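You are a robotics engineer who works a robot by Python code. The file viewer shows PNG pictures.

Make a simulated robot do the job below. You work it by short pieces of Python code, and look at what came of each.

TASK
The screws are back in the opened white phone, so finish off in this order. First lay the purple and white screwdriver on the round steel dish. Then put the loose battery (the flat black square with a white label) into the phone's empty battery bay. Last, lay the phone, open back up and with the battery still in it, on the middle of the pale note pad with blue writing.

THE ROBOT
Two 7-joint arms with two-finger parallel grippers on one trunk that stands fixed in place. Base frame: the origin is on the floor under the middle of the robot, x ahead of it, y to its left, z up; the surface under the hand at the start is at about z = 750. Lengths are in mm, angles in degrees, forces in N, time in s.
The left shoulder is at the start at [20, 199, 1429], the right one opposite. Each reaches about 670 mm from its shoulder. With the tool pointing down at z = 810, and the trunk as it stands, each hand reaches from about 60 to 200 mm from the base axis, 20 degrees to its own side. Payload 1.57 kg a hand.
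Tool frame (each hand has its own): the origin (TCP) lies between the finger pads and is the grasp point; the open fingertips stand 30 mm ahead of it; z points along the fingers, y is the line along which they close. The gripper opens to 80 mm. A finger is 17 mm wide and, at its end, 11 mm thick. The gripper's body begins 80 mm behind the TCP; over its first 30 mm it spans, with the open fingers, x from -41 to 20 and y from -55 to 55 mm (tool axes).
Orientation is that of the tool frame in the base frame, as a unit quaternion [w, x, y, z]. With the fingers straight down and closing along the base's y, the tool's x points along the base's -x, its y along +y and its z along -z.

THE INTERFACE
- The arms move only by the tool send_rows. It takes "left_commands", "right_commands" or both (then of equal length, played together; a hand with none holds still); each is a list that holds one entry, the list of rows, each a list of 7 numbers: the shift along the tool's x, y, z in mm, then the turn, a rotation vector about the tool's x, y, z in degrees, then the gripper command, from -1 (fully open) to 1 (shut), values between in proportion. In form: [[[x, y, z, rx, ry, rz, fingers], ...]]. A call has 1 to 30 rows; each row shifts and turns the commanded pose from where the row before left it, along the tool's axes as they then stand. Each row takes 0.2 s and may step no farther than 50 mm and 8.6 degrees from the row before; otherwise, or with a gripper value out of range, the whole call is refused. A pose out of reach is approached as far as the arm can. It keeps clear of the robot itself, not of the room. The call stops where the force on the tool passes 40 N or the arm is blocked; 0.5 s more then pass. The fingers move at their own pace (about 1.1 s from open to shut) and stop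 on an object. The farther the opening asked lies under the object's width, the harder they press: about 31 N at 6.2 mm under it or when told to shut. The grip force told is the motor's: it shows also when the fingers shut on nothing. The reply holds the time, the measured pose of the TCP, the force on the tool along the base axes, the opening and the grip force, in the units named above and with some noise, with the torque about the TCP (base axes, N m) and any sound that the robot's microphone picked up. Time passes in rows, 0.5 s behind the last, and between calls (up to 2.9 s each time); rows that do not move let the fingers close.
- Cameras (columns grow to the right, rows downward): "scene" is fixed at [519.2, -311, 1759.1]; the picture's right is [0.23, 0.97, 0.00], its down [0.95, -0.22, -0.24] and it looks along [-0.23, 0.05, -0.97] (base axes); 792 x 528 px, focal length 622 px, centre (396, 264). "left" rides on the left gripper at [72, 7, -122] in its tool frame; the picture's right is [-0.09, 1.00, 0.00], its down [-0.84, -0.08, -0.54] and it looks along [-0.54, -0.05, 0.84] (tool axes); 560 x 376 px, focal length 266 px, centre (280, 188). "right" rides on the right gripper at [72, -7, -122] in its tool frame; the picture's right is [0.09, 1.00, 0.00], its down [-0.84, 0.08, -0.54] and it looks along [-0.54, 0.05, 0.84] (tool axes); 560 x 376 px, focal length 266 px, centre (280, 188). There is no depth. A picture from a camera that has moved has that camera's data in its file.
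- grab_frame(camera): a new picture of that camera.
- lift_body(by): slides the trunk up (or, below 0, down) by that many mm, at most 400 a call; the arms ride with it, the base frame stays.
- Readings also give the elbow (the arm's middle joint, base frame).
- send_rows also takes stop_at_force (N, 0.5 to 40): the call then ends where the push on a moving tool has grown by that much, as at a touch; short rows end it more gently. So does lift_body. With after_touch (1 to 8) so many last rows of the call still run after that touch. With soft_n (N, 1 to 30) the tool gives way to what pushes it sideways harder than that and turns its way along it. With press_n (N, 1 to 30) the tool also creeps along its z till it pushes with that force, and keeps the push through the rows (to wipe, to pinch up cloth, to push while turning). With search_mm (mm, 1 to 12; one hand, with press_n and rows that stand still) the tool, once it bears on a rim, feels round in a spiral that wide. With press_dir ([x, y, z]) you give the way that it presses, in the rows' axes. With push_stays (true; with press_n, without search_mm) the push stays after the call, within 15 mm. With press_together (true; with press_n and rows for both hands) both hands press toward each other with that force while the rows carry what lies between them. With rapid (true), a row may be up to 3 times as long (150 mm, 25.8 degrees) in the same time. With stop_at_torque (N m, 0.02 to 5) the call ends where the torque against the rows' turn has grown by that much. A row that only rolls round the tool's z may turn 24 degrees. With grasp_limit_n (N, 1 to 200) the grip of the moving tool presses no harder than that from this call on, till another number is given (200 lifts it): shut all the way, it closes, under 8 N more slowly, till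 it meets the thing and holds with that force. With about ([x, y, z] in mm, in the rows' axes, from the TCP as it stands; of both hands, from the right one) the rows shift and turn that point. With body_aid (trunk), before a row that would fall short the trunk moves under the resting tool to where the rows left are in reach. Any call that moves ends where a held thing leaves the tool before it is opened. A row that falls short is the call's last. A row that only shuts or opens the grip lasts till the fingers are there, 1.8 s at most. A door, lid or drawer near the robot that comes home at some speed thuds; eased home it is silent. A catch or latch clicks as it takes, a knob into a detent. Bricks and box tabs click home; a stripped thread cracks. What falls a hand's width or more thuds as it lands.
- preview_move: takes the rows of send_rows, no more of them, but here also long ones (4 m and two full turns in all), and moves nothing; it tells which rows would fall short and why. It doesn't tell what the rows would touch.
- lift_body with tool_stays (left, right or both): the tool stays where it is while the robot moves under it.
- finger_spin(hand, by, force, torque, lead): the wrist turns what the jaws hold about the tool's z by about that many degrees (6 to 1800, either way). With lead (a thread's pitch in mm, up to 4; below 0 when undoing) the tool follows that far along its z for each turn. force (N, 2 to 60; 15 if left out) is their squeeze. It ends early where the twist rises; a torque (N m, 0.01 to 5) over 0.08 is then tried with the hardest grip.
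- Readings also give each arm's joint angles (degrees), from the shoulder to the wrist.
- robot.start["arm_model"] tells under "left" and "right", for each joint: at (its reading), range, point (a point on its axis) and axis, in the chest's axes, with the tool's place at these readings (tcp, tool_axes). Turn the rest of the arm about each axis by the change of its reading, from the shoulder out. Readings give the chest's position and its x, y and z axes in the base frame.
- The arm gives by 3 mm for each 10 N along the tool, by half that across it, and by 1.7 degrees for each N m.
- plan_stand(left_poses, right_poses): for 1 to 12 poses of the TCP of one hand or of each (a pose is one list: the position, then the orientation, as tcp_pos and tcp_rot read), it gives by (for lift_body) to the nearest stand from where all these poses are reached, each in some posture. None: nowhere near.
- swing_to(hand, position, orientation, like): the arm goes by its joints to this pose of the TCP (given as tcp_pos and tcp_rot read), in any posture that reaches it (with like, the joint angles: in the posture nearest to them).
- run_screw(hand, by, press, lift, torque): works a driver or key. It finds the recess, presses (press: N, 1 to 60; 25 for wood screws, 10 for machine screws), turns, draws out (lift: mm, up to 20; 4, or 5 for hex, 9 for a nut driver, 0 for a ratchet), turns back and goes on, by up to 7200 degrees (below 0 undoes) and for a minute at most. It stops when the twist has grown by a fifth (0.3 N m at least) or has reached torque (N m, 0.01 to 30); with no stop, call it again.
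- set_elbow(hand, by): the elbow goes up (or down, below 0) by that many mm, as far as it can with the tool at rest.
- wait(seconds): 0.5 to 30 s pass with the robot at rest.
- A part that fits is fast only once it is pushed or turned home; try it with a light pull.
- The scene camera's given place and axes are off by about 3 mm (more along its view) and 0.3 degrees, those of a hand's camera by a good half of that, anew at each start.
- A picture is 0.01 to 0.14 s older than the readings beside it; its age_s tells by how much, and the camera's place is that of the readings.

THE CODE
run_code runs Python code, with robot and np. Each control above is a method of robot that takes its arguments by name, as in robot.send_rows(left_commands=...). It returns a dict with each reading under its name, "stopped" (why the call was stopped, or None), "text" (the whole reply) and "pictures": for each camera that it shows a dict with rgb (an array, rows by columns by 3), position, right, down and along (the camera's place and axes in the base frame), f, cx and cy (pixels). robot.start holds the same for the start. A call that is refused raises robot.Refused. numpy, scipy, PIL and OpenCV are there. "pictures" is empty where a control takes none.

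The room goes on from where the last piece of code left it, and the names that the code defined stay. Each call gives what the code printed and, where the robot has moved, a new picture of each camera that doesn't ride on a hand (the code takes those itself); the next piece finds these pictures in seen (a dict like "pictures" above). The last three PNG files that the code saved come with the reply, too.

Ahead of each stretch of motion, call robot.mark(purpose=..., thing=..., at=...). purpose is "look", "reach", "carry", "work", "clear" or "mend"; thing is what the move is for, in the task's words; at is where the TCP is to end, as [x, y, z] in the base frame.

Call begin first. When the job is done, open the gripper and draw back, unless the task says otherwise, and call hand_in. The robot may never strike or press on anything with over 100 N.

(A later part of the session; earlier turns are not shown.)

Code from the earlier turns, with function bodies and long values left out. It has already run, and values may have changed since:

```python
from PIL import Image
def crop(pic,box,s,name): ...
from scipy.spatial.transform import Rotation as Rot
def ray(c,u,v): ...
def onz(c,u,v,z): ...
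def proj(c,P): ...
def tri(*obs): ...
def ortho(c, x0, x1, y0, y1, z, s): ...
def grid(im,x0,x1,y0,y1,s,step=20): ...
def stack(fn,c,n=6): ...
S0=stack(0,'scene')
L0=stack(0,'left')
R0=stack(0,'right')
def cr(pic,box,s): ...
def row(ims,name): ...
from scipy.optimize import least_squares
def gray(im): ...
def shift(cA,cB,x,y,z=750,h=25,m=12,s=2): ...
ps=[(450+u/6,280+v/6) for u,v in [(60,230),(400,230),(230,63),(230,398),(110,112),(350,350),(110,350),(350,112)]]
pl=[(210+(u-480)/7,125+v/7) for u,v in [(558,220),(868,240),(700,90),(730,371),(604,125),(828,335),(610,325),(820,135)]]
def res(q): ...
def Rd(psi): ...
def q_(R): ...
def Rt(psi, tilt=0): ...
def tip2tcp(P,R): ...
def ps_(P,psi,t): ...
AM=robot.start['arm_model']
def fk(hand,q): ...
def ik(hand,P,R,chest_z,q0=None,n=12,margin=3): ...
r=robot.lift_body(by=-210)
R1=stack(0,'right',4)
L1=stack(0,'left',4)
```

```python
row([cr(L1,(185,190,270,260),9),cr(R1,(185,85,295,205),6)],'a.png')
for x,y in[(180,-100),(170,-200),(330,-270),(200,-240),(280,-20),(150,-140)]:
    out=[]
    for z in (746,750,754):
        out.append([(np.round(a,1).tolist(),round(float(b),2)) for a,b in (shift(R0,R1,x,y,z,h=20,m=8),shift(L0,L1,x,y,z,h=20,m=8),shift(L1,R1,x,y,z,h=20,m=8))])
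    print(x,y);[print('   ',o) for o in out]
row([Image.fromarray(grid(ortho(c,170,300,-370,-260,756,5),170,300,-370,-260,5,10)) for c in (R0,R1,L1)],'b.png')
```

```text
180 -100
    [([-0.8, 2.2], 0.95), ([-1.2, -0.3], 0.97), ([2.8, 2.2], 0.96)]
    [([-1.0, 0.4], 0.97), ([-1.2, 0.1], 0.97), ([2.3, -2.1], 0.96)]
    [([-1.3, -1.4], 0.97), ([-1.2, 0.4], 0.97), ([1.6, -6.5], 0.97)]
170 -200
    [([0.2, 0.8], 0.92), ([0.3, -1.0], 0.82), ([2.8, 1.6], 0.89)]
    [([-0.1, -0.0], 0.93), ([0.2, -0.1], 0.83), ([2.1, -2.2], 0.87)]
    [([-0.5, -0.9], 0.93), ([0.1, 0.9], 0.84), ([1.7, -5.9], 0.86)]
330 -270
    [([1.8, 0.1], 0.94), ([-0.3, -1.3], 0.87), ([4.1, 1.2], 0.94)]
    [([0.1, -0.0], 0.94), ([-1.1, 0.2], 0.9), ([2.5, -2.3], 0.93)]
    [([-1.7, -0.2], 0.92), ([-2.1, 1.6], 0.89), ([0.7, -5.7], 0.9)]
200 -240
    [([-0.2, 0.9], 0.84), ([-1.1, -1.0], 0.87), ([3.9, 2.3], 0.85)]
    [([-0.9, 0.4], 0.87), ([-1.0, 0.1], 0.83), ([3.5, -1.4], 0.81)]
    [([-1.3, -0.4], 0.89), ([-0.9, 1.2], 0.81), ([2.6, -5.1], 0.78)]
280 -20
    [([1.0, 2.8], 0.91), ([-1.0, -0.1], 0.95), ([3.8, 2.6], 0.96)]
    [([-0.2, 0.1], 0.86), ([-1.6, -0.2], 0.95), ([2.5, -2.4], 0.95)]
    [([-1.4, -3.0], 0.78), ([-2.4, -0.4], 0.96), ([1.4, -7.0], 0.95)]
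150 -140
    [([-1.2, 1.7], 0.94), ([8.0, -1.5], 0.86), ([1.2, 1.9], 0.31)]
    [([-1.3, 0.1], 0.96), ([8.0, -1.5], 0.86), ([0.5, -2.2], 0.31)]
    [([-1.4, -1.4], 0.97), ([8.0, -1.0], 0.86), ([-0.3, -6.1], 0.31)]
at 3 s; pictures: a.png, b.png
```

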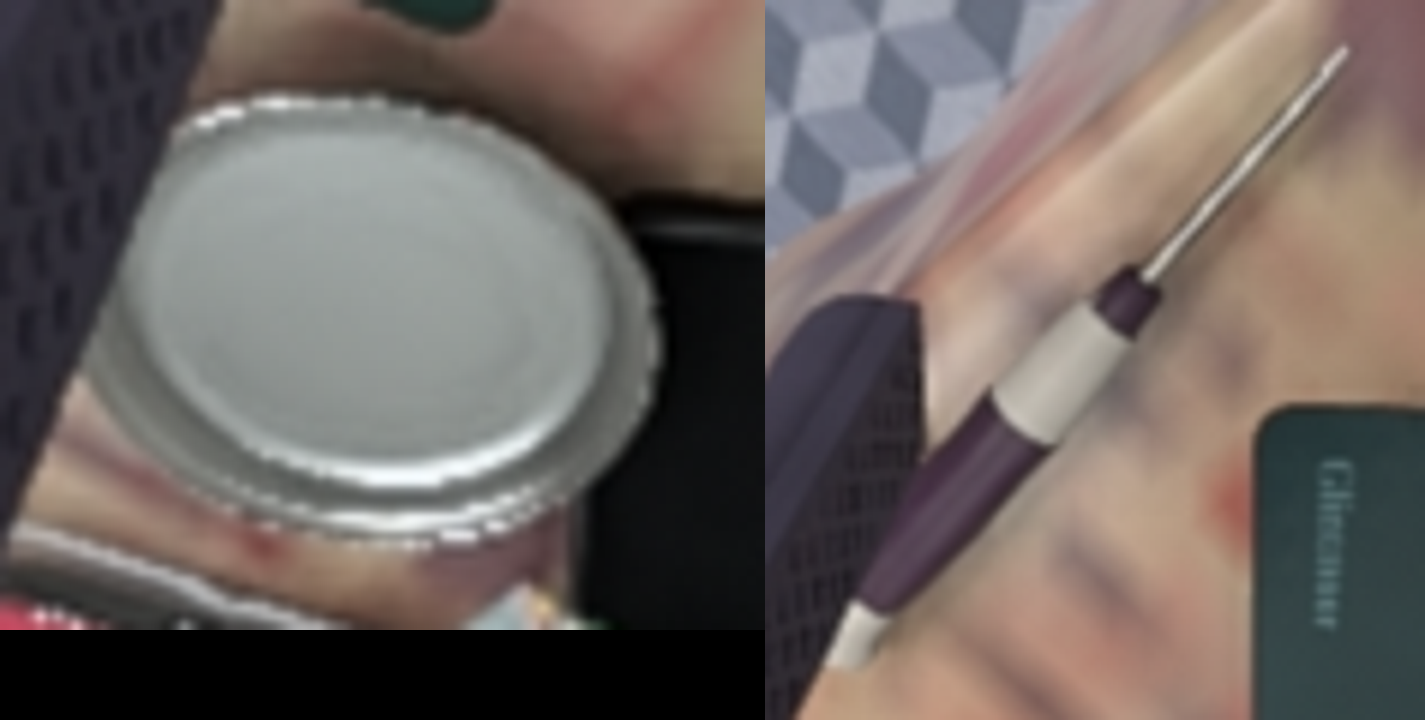

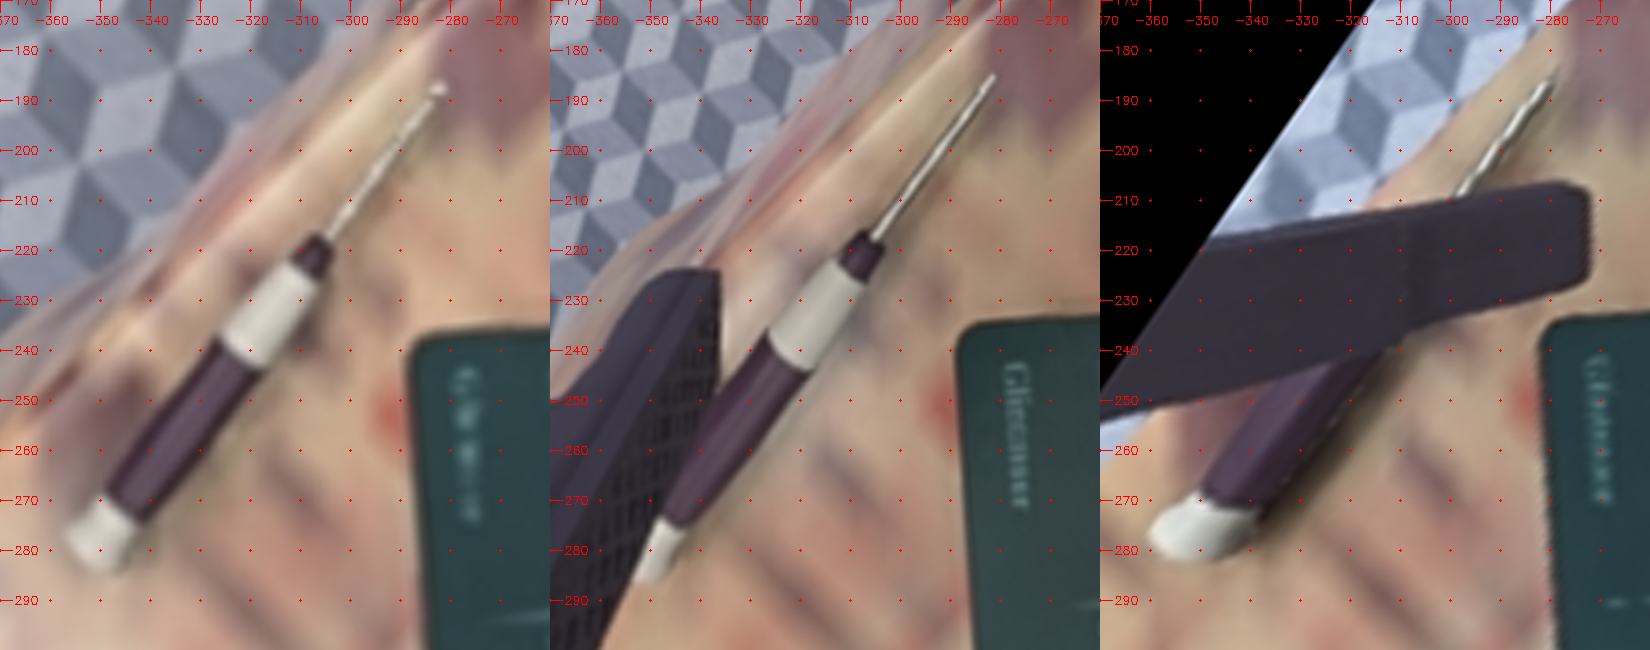

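```python
pl1=[(185+u/9,190+v/9) for u,v in [(300,92),(200,116),(450,106),(560,163),(640,258),(665,330),(640,420),(560,502),(440,547),(330,542),(200,500),(100,410)]]
def fitc(obs,q0):
    def res(q): return [np.linalg.norm(onz(c,u,v,q[2])[:2]+off-q[:2])-q[3] for c,pts,off in obs for u,v in pts]
    f=least_squares(res,q0); return f.x.round(1),np.round(f.fun,1)
print(fitc([(S0,ps,(0.2,-4.6)),(L0,pl,(0.6,-1)),(L1,pl1,(1.5,-1))],[404,-135,766,45]))
fs=[(450+u/6,280+v/6) for u,v in [(93,232),(362,232),(228,102),(228,366),(132,328),(323,328)]]
fl=[(185+u/9,190+v/9) for u,v in [(400,478),(530,432),(600,330),(250,440),(160,335),(470,465),(320,468)]]
print(fitc([(S0,fs,(0.2,-4.6)),(L1,fl,(1.5,-1))],[404,-135,756,35]))
# finger tips in right camera
for P in ([8.5,-40,30],[8.5,40,30],[-8.5,-40,30],[-8.5,40,30]):
    Rm=Rot.from_quat(np.roll(r['right_tcp_rot'],-1)); print(P,proj(R1,np.array(r['right_tcp_pos'])+Rm.apply(P)))
row([cr(R1,(175,125,225,195),10),cr(R1,(325,135,375,205),10)],'a.png')
state={'r':r}
def pose(hand='right'):
    r=state['r']; return np.array(r[hand+'_tcp_pos'],float),Rot.from_quat(np.roll(r[hand+'_tcp_rot'],-1))
def g_(w): return float(np.clip(1-w/40,-1,1))
def mkrows(P0,R0_,path):
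    rows=[];P=np.array(P0,float);R=R0_
    for Pn,Rn,g in path:
        d=R.inv().apply(np.array(Pn)-P); rv=(R.inv()*Rn).as_rotvec(degrees=True)
        rows.append([float(a) for a in np.r_[d,rv,g]]); P=np.array(Pn,float);R=Rn
    return rows
from scipy.interpolate import CubicSpline, PchipInterpolator
def curve(P0,R0_,pts,R1_,w0,w1,n,rot_end=1.0,rot_start=0.0,g_end=0.7,g_start=0.0):
    # smooth path through pts (Bezier control points), eased in and out
    from math import comb
    C=np.array([P0]+list(pts),float); k=len(C)-1
    tt=np.linspace(0,1,400); B=sum(comb(k,i)*(tt**i*(1-tt)**(k-i))[:,None]*C[i] for i in range(k+1))
    sl=np.r_[0,np.cumsum(np.linalg.norm(np.diff(B,axis=0),axis=1))]; sl/=max(sl[-1],1e-9)
    rv=(R0_.inv()*R1_).as_rotvec(); out=[]
    for i in range(1,n+1):
        u=i/n; e=0.35*u+0.65*(u*u*(3-2*u))
        P=np.array([np.interp(e,sl,B[:,j]) for j in range(3)])
        a=np.clip((u-rot_start)/(rot_end-rot_start),0,1); a=0.5*a+0.5*a*a*(3-2*a)
        out.append((P,R0_*Rot.from_rotvec(rv*a),g_(w1 if u>g_start else w0)))
    return out
def send(rows,left=None,**kw):
    a=dict(right_commands=[rows]); 
    if left is not None: a['left_commands']=[left]
    r=robot.send_rows(**a,**kw); state['r']=r
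    print('stopped',r['stopped']); print('\n'.join(l for l in r['text'].split('\n') if not l.startswith(('left_ft','left_w','left_g','left_j','left_e','chest axes','trunk')))); return r
def prev(rows,left=None):
    a=dict(right_commands=[rows])
    if left is not None: a['left_commands']=[left]
    print(np.round(np.max([np.linalg.norm(x[:3]) for x in rows]),1),np.round(np.max([np.linalg.norm(x[3:6]) for x in rows]),1),robot.preview_move(**a)['text'])
P,R=pose(); Rg=Rt(-36.4,7); G=np.array([247.8,-327.3,755.5])
H=tip2tcp(G+[0,0,20],Rg)
rows=mkrows(P,R,curve(P,R,[H+[0,0,25],H],Rg,80,32,7,rot_end=.9)); prev(rows)
```

```text
(array([ 403.7, -136.1,  768.9,   45.6]), array([ 0.2, -0.5, -0.5, -0.4, -0.9, -1.2,  0.9,  0.2, -0.7, -0.1,  0.1,
       -0.1, -0.6,  0.6, -1.4,  0.4,  0.3,  0.1,  0.9,  0.4, -0.1,  0.5,
       -0.6, -0.5,  0.9,  0.5,  1.1,  0.6]))
(array([ 404. , -136.4,  762.4,   35.8]), array([ 0.3,  0.5,  0.3, -0.2,  0.8, -0.3,  0.7, -1. , -0.1,  0.2, -1.5,
       -0. ,  0.5]))
[8.5, -40, 30] [218.13747249 136.38505744]
[8.5, 40, 30] [347.08419919 147.51222354]
[-8.5, -40, 30] [219.00199331 161.23216532]
[-8.5, 40, 30] [341.1696097  171.17979958]
13.6 7.3 every row is in reach
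at 3 s; pictures: scene, a.png
```

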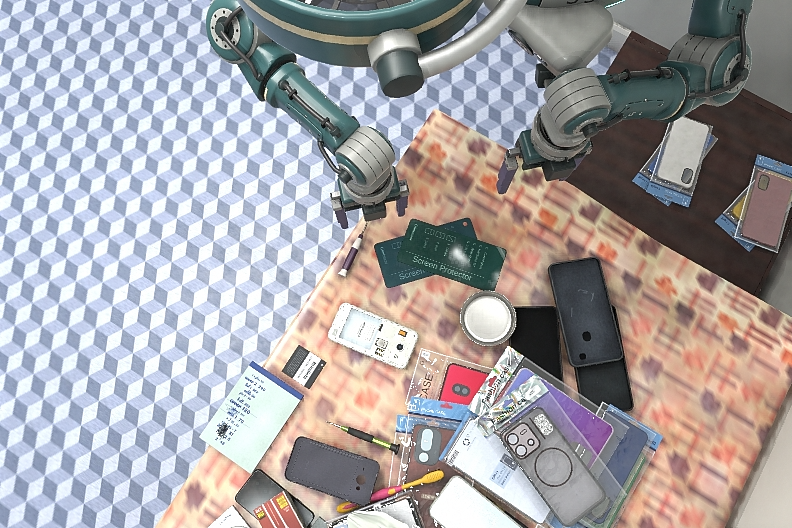

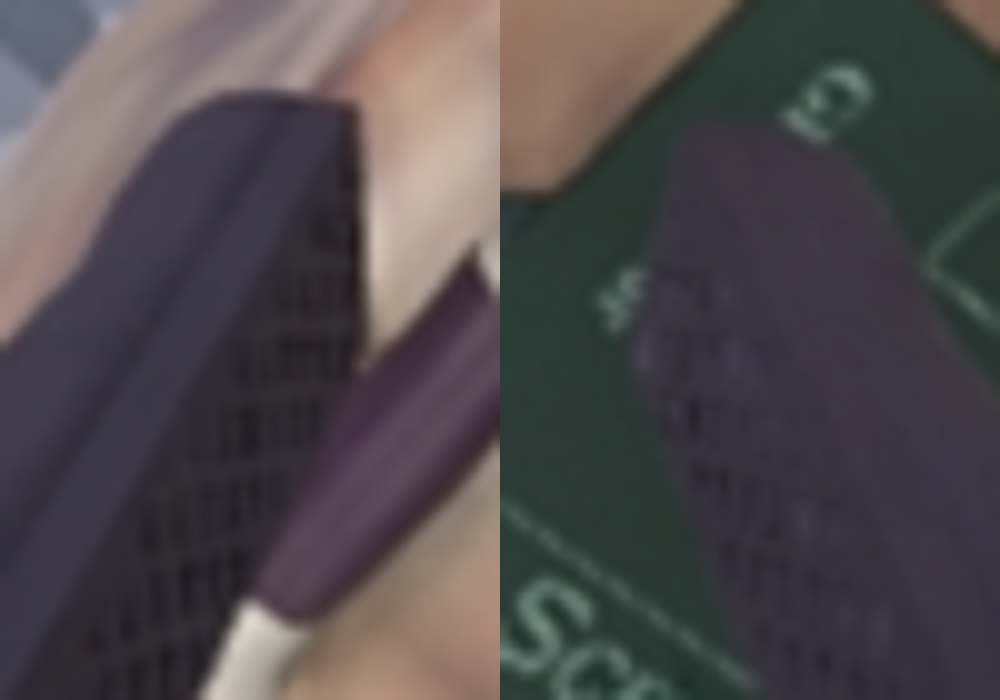

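```python
P,R=pose(); Rg=Rt(-36.4,8); G=np.array([248.6,-324.7,752.5])
H=tip2tcp(G+[0,0,22],Rg)
rows=mkrows(P,R,curve(P,R,[H+[0,0,25],H],Rg,80,32,7,rot_end=.9))
r=send(rows); state['cmd']=(H,Rg)
R2=stack(0,'right',4); cr(R2,(0,0,560,376),2).save('right.png'); print(H)
```

```text
stopped None
t: 4.8
left_tcp_pos: [236.6, -43.1, 925.9]
left_tcp_rot: [0.0, 0.0, 1.0, 0.0]
right_tcp_pos: [242.8, -322.8, 803.8]
right_tcp_rot: [0.068, 0.314, 0.947, -0.019]
right_ft_force: [-0.1, 0.0, 0.2]
right_ft_torque: [0.02, 0.02, 0.0]
right_width: 32.1
right_grip_force: 0.1
right_joint angles: [-12.9, 43.9, -7.8, 109.6, 33.3, -81.7, 56.3]
right_elbow: [6.7, -363.6, 1044.7]
right joints allow a turn about the tool's z of: [170.0, -260.0]
chest position: [-0.0, 0.9, 1220.1]
[ 245.23941303 -322.2223616   804.20804206]
at 5 s; pictures: scene, right.png
```

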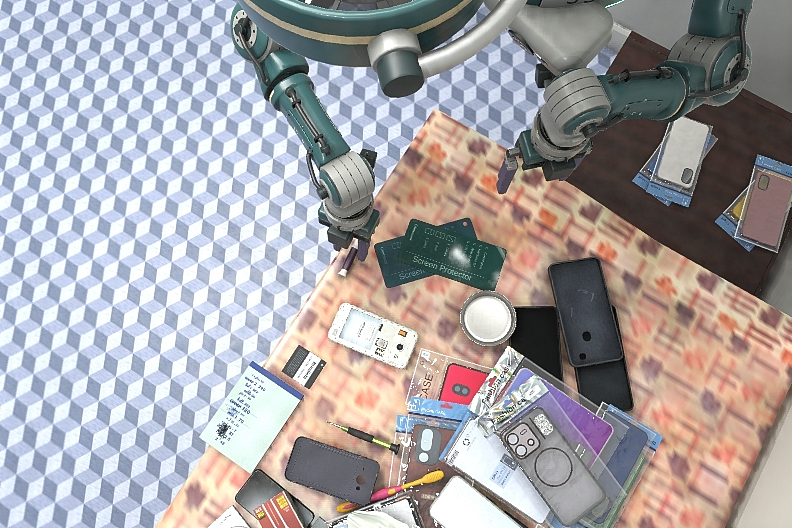

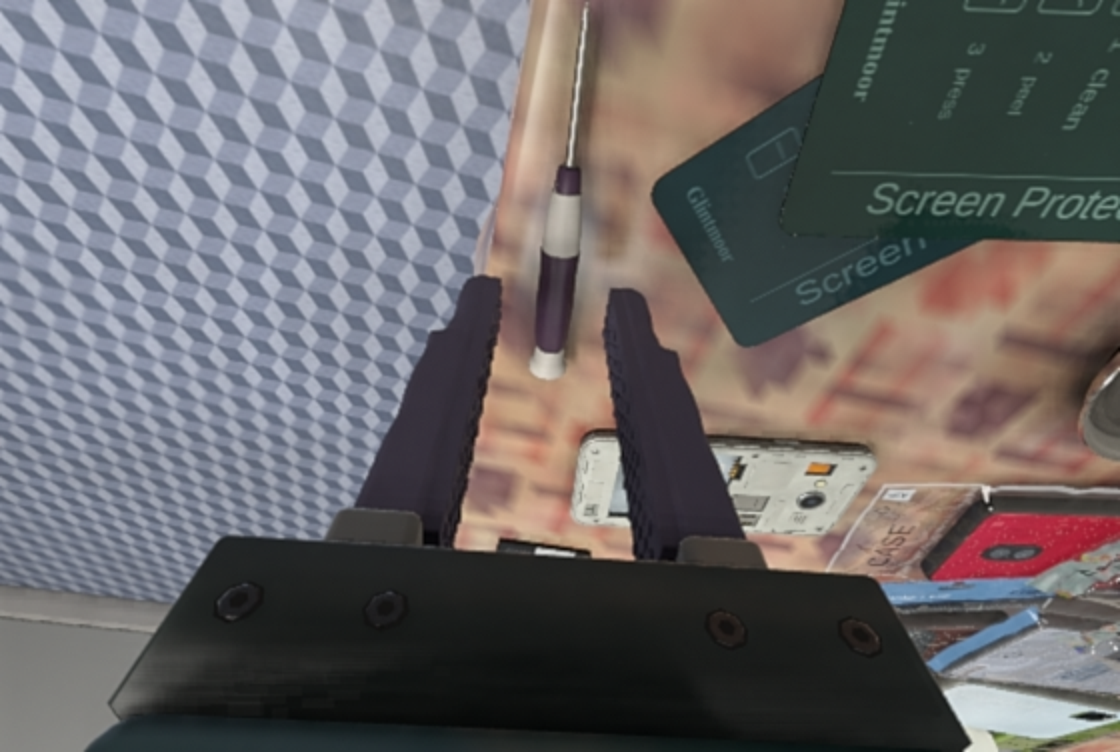

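```python
P,R=pose()
for uv in [(587/2,3/2),(569/2,168/2),(559/2,255/2),(547/2,370/2)]:
    X=onz(R2,*uv,756); print(X.round(1),R.inv().apply(X-P).round(1))
G=np.array([247.6,-325.0,752.6]); T=tip2tcp(G,Rg)
rows=mkrows(P,R,curve(P,R,[T],Rg,32,32,3))
robot.mark(purpose='reach',thing='purple and white screwdriver',at=[float(a) for a in T.round()])
r=send(rows,stop_at_force=5); print(T)
```

```text
[ 185.2 -281.2  756. ] [77.1 -1.3 37.3]
[ 217.4 -305.4  756. ] [37.2 -1.6 43. ]
[ 240.1 -322.7  756. ] [ 8.9 -1.9 47. ]
[ 280.2 -352.7  756. ] [-40.7  -2.   54. ]
stopped None
t: 6.1
left_tcp_pos: [237.6, -43.0, 925.6]
left_tcp_rot: [0.0, 0.0, 1.0, 0.0]
right_tcp_pos: [246.5, -321.7, 782.4]
right_tcp_rot: [0.064, 0.311, 0.948, -0.024]
right_ft_force: [0.4, -0.1, -0.1]
right_ft_torque: [-0.02, -0.01, -0.02]
right_width: 32.1
right_grip_force: 0.2
right_joint angles: [-10.4, 41.4, -10.9, 103.9, 30.8, -79.1, 54.8]
right_elbow: [14.6, -355.6, 1035.3]
right joints allow a turn about the tool's z of: [170.0, -260.0]
chest position: [-0.0, 0.9, 1220.1]
[ 244.23941303 -322.5223616   782.30804206]
at 6 s; pictures: scene
```

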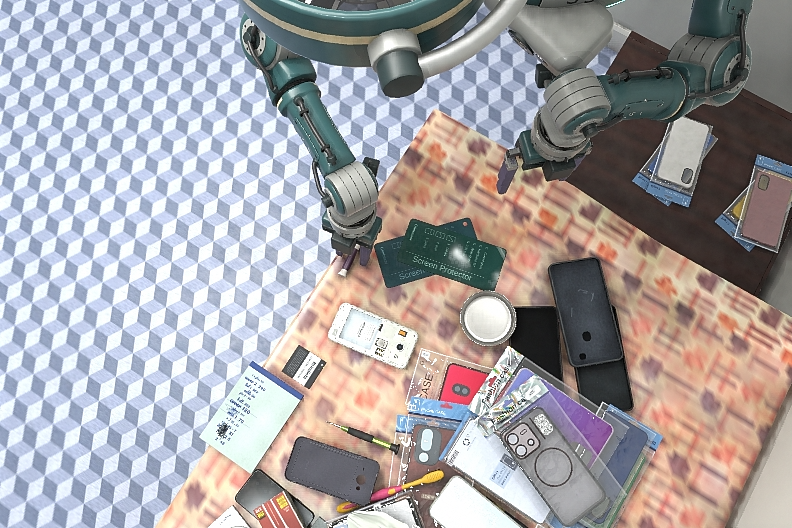

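```python
def integ(P,R,rows):
    P=np.array(P,float)
    for x in rows: P=P+R.apply(x[:3]); R=R*Rot.from_rotvec(x[3:6],degrees=True)
    return P,R
state['cmd']=integ(H,Rg,rows); print(state['cmd'][0])
def go(path,left=None,**kw):
    P,R=state['cmd']; rows=mkrows(P,R,path); r=send(rows,left,**kw)
    state['cmd']=integ(P,R,rows) if not r['stopped'] else pose()
    print('cmd',state['cmd'][0].round(1),'err',(pose()[0]-state['cmd'][0]).round(1),(pose()[1]*state['cmd'][1].inv()).as_rotvec(degrees=True).round(2)); return r
r=send([[0,0,0,0,0,0,1]],grasp_limit_n=20)
R3=stack(0,'right',3); cr(R3,(140,0,420,280),3).save('right.png')
```

```text
[ 246.56568397 -322.03503675  782.70782895]
stopped None
t: 7.5
left_tcp_pos: [237.6, -43.0, 925.6]
left_tcp_rot: [0.0, 0.0, 1.0, 0.0]
left_mean force: [-0.1, 0.01, -0.05]
right_tcp_pos: [246.7, -321.3, 782.4]
right_tcp_rot: [0.064, 0.308, 0.949, -0.023]
right_ft_force: [-0.4, -0.2, 0.1]
right_mean force: [0.03, 0.1, -0.15]
right_ft_torque: [0.0, -0.02, 0.02]
right_width: 12.5
right_grip_force: 16.4
right_joint angles: [-10.7, 41.5, -10.9, 104.1, 30.8, -78.9, 54.6]
right_elbow: [11.9, -354.5, 1035.0]
right joints allow a turn about the tool's z of: [170.0, -260.0]
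chest position: [-0.0, 0.9, 1220.1]
at 8 s; pictures: scene, right.png
```

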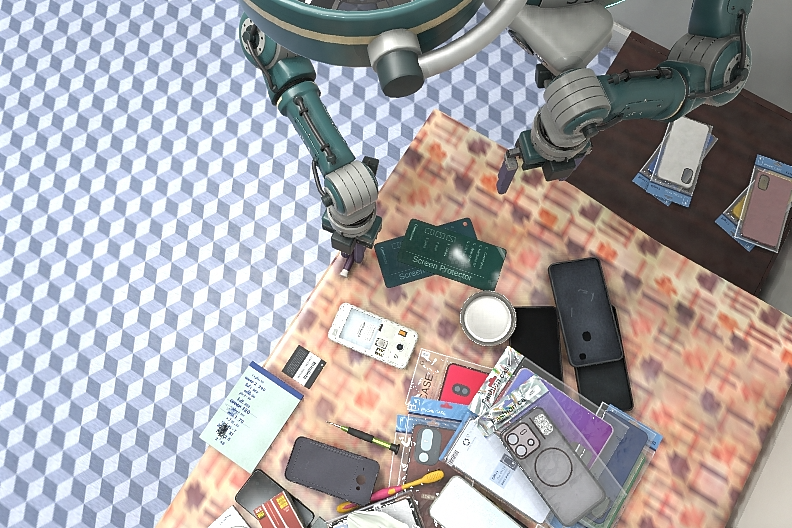

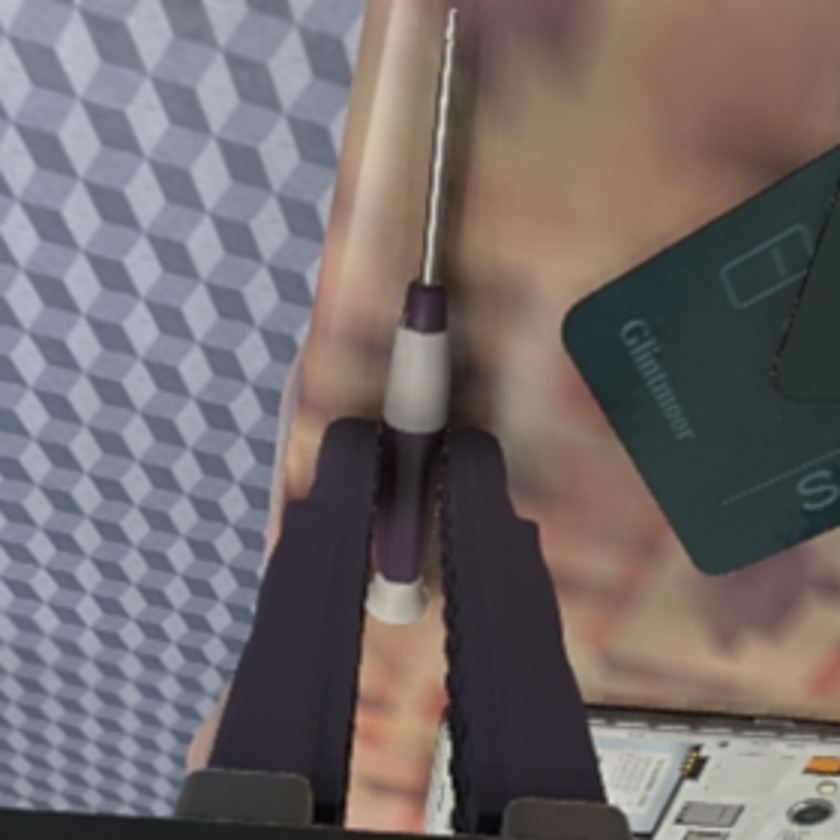

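```python
P,R=state['cmd']; psi=-12; Rp=Rt(psi,3); fw=np.array([np.cos(np.radians(psi)),np.sin(np.radians(psi)),0])
D=np.array([404.,-134,0]); H=tip2tcp(D-9*fw+[0,0,783],Rp)
path=curve(P,R,[P+[0,0,75],H+[0,0,55],H],Rp,0,0,12,rot_start=.15,rot_end=.85)
prev(mkrows(P,R,path))
pv=robot.preview_move(right_commands=[mkrows(P,R,path)])['text']
if 'every row' in pv:
    robot.mark(purpose='carry',thing='purple and white screwdriver to the round steel dish',at=[float(a) for a in (H-[0,0,20]).round()])
    r=go(path)
    R4=stack(0,'right',4);L4=stack(0,'left',4); cr(R4,(0,0,560,376),2).save('right.png'); cr(L4,(140,140,300,280),6).save('left.png')
```

```text
30.8 3.6 every row is in reach
stopped None
t: 10.4
left_tcp_pos: [237.6, -43.1, 925.6]
left_tcp_rot: [0.0, 0.0, 1.0, 0.0]
right_tcp_pos: [390.7, -134.7, 813.4]
right_tcp_rot: [0.028, 0.107, 0.994, 0.0]
right_ft_force: [-0.5, 0.4, -0.8]
right_ft_torque: [-0.01, -0.03, -0.01]
right_width: 12.5
right_grip_force: 16.8
right_joint angles: [36.7, 10.0, -37.4, 64.9, 26.6, -88.3, 40.1]
right_elbow: [179.5, -223.1, 1041.6]
right joints allow a turn about the tool's z of: [150.0, -230.0]
chest position: [-0.0, 0.9, 1220.1]
cmd [ 393.7 -131.8  813. ] err [-3.  -2.9  0.4] [ 0.3  -0.26 -0.28]
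at 10 s; pictures: scene, right.png, left.png
```

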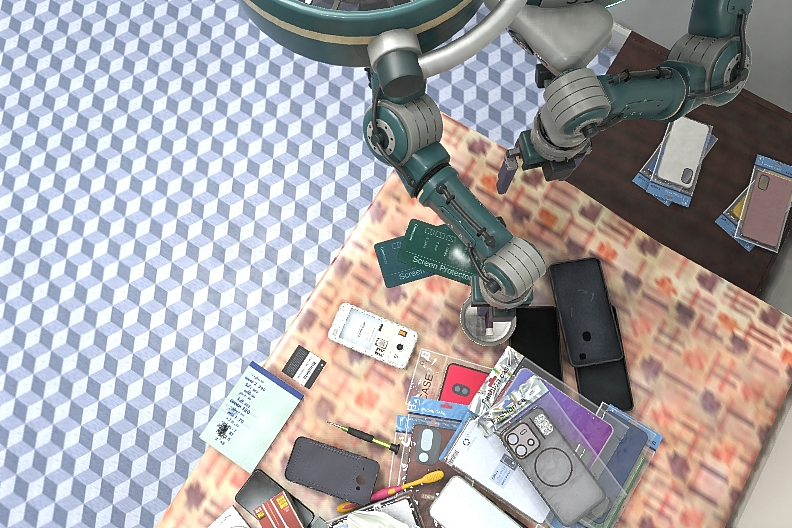

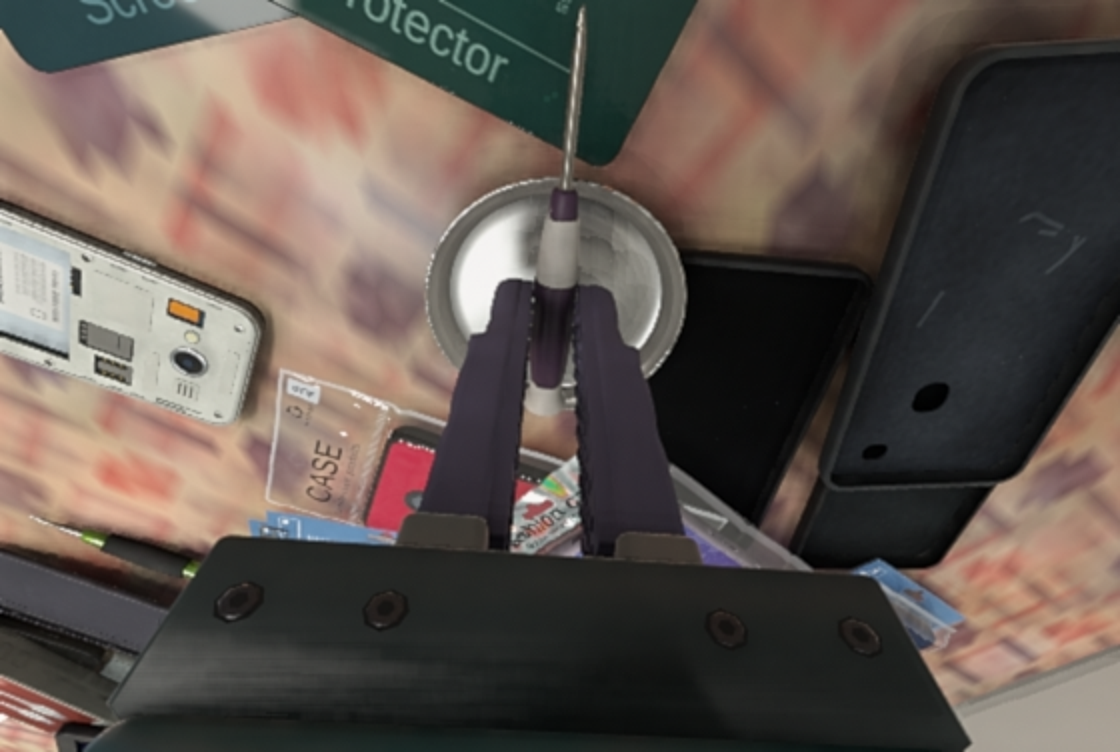

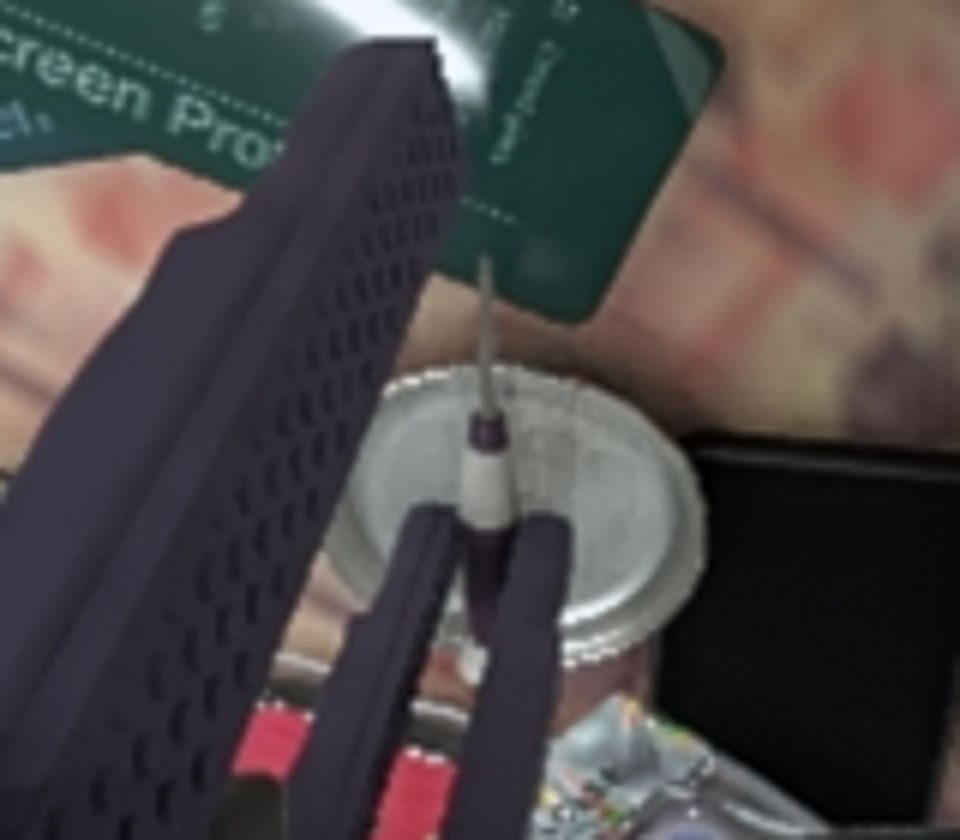

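```python
pr4=[(u/2,v/2) for u,v in [(426,295),(438,245),(480,199),(540,178),(600,184),(650,213),(680,260),(687,300),(675,345),(650,378),(458,368),(437,340)]]
fr4=[(u/2,v/2) for u,v in [(451,290),(475,238),(520,213),(610,220),(650,255),(662,295),(645,345),(468,335)]]
print(fitc([(S0,ps,(0.7,-3)),(L1,pl1,(1.5,0)),(R4,pr4,(0.5,2.4))],[404,-135,766,45]))
print(fitc([(S0,fs,(0.7,-3)),(L1,fl,(1.5,0)),(R4,fr4,(0.5,2.4))],[404,-135,760,35]))
P,R=pose(); print(P+R.apply([0,0,30]))
cr(R4,(200,70,360,220),6).save('a.png')
```

```text
(array([ 404.1, -134.6,  768.8,   45.6]), array([ 0.1, -0.3, -0.5, -0.3, -1. , -1. ,  0.9,  0.3,  0.7,  0.7,  1. ,
        0.3, -0.5,  0. , -1.1, -1. ,  0.6,  0.4,  1.3,  1.1, -0.7, -0.6,
       -0.3, -0. ,  0.1,  0.2, -0.1,  0.3,  0.6,  1. , -1.3, -0.8]))
(array([ 404.3, -134.4,  762.5,   36.1]), array([ 0.3, -0. , -0.3, -0.2,  0.9, -0.6,  0.1, -2.1, -1.3,  0.3, -0.9,
       -0.9,  0.2,  1.5,  0.2, -1.4, -0.8,  0.9,  2.1,  2.4, -0.3]))
[ 392.36947091 -134.87971166  783.44702735]
at 10 s; pictures: a.png
```

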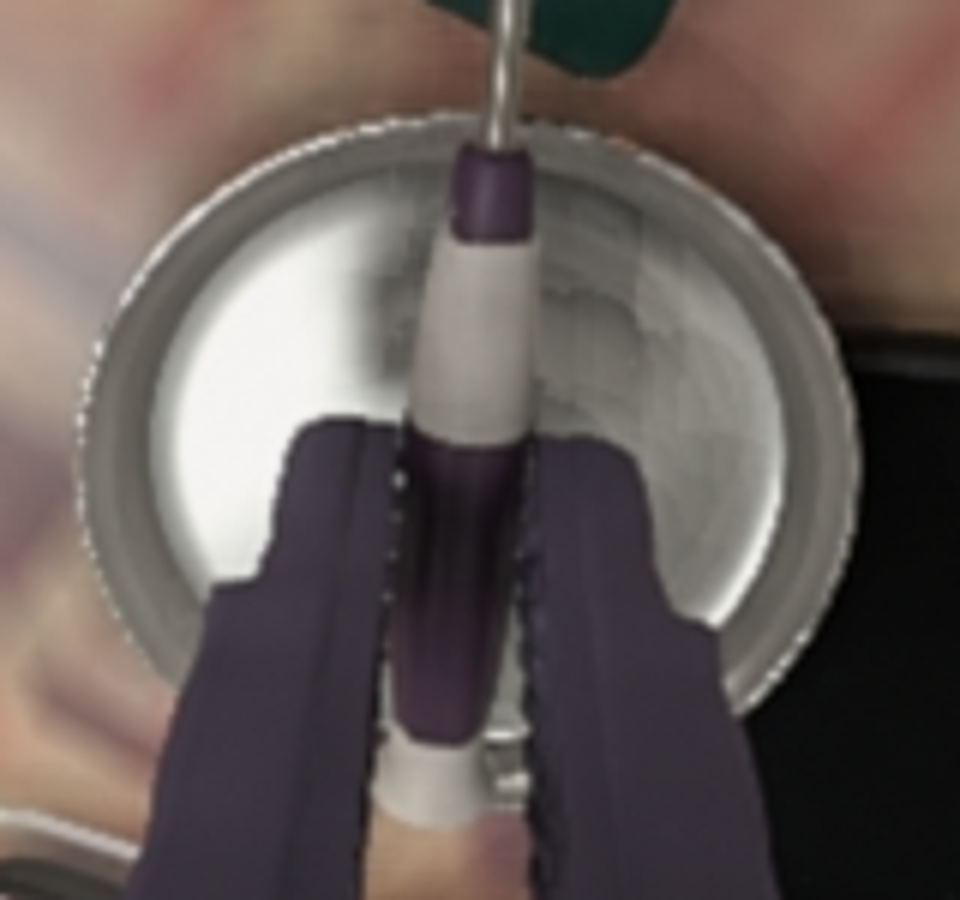

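```python
P,R=state['cmd']; zs=[3,7.5,11,13,14.3,15.3,16.2,17.1,18,18.9,19.8,20.7,21.6,22.5,23.4]
path=[(P+np.array([1.0,0,0])*min(1,(i+1)/3)-[0,0,z],R,1) for i,z in enumerate(zs)]
r=go(path,stop_at_force=1.5); print(pose()[0]+pose()[1].apply([0,0,30]))
R5=stack(0,'right',3);L5=stack(0,'left',3); row([cr(R5,(190,0,370,240),4),cr(L5,(180,170,280,270),8)],'a.png')
```

```text
stopped stopped in row 6 (right hand): the force on the tool changed by as much as was asked; the commanded pose now lies on the row's line, as far along as the tool got
t: 12.2
left_tcp_pos: [237.5, -43.0, 925.5]
left_tcp_rot: [0.0, 0.0, 1.0, 0.0]
right_tcp_pos: [393.9, -132.4, 799.3]
right_tcp_rot: [0.029, 0.107, 0.994, 0.001]
right_ft_force: [-0.9, -0.5, 0.8]
right_ft_torque: [0.0, -0.02, 0.02]
right_width: 12.5
right_grip_force: 16.4
right_joint angles: [37.1, 8.6, -37.8, 60.0, 26.0, -84.7, 39.2]
right_elbow: [179.8, -219.9, 1044.1]
right joints allow a turn about the tool's z of: [150.0, -230.0]
chest position: [-0.0, 0.9, 1220.1]
stopped in row 6 (right hand): the force on the tool changed by as much as was asked; the commanded pose now lies on the row's line, as far along as the tool got
cmd [ 393.9 -132.4  799.3] err [0. 0. 0.] [0. 0. 0.]
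[ 395.63541252 -132.52649863  769.35050349]
at 12 s; pictures: scene, a.png
```

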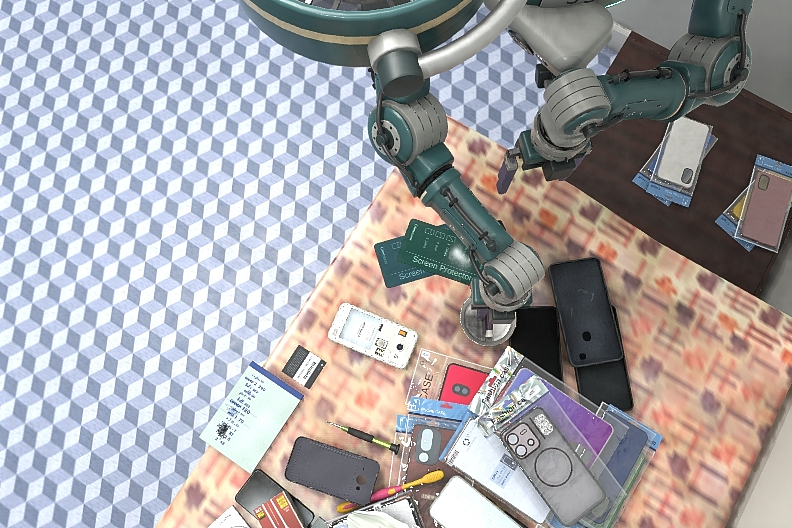

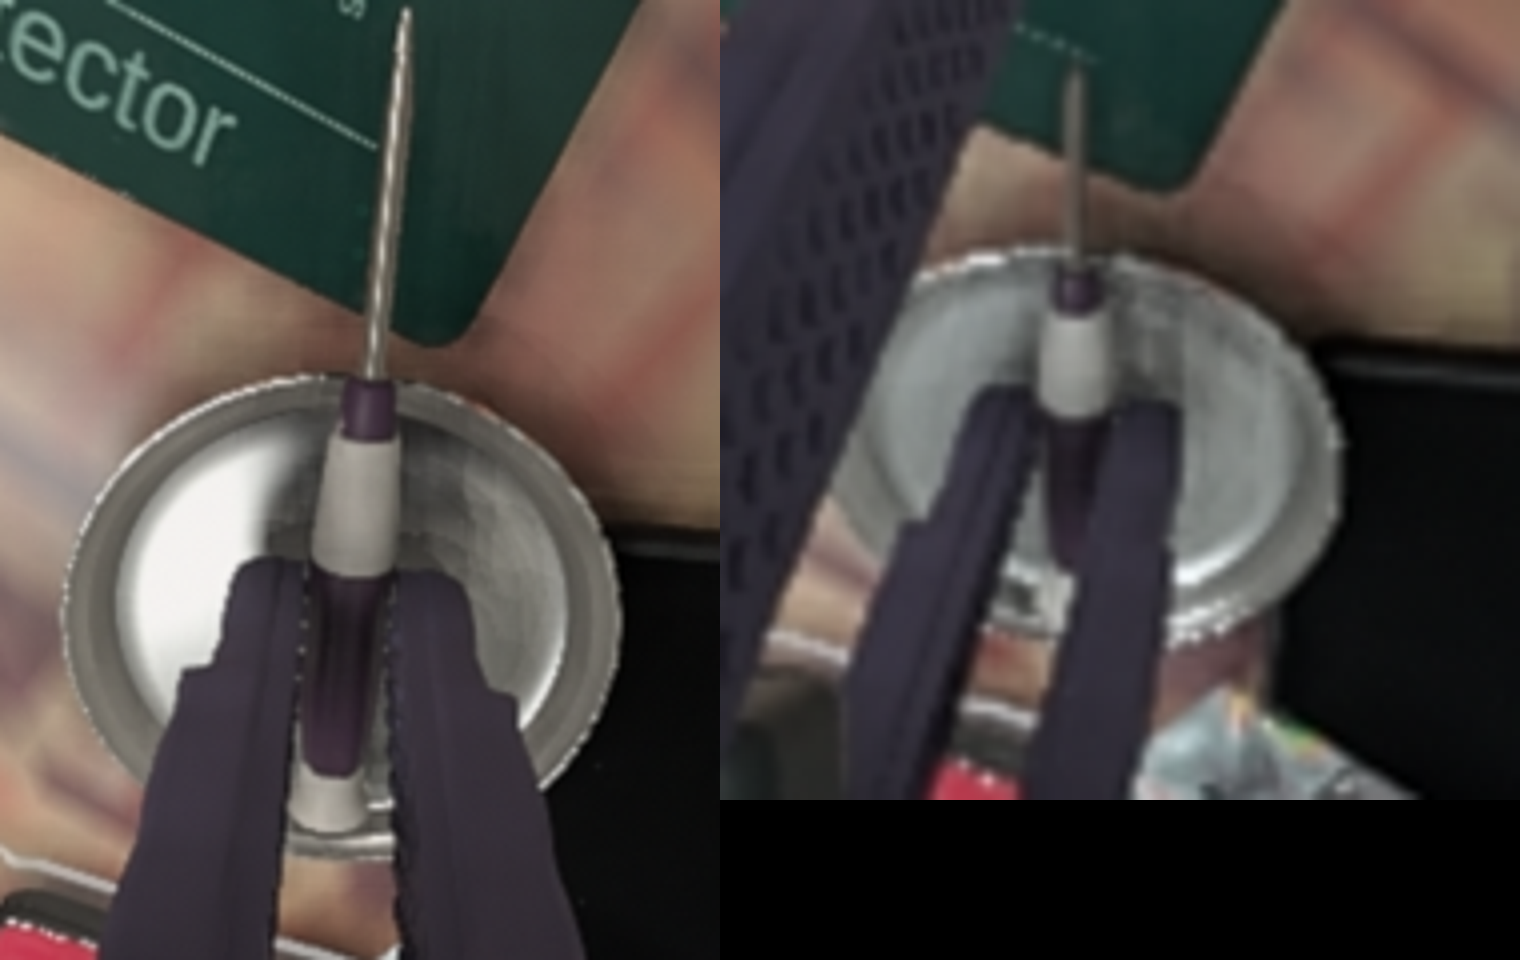

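```python
robot.mark(purpose='clear',thing='purple and white screwdriver',at=[394,-132,850])
r=send([[0,0,0,0,0,0,g_(24)]])
R5=stack(0,'right',3);L5=stack(0,'left',3); row([cr(R5,(190,0,370,240),4),cr(L5,(180,170,280,270),8)],'a.png')
# battery, bay, pad from the pictures so far
row([Image.fromarray(grid(ortho(c,360,460,-490,-390,755,6),360,460,-490,-390,6,10)) for c in (S0,L1)],'b.png')
row([Image.fromarray(grid(ortho(c,315,460,-400,-240,759,5),315,460,-400,-240,5,10)) for c in (S0,R2)],'c.png')
```

```text
stopped None
t: 12.9
left_tcp_pos: [237.6, -43.0, 925.6]
left_tcp_rot: [0.0, 0.0, 1.0, 0.0]
left_mean force: [0.01, -0.02, -0.11]
right_tcp_pos: [393.8, -132.5, 799.2]
right_tcp_rot: [0.029, 0.107, 0.994, 0.001]
right_ft_force: [0.5, -0.2, 1.3]
right_mean force: [0.09, 0.27, 0.14]
right_ft_torque: [0.03, 0.01, 0.0]
right_width: 24.6
right_grip_force: 0.1
right_joint angles: [37.1, 8.6, -37.8, 60.0, 26.0, -84.7, 39.2]
right_elbow: [179.8, -219.9, 1044.1]
right joints allow a turn about the tool's z of: [150.0, -230.0]
chest position: [-0.0, 0.9, 1220.1]
at 13 s; pictures: scene, a.png, b.png, c.png
```

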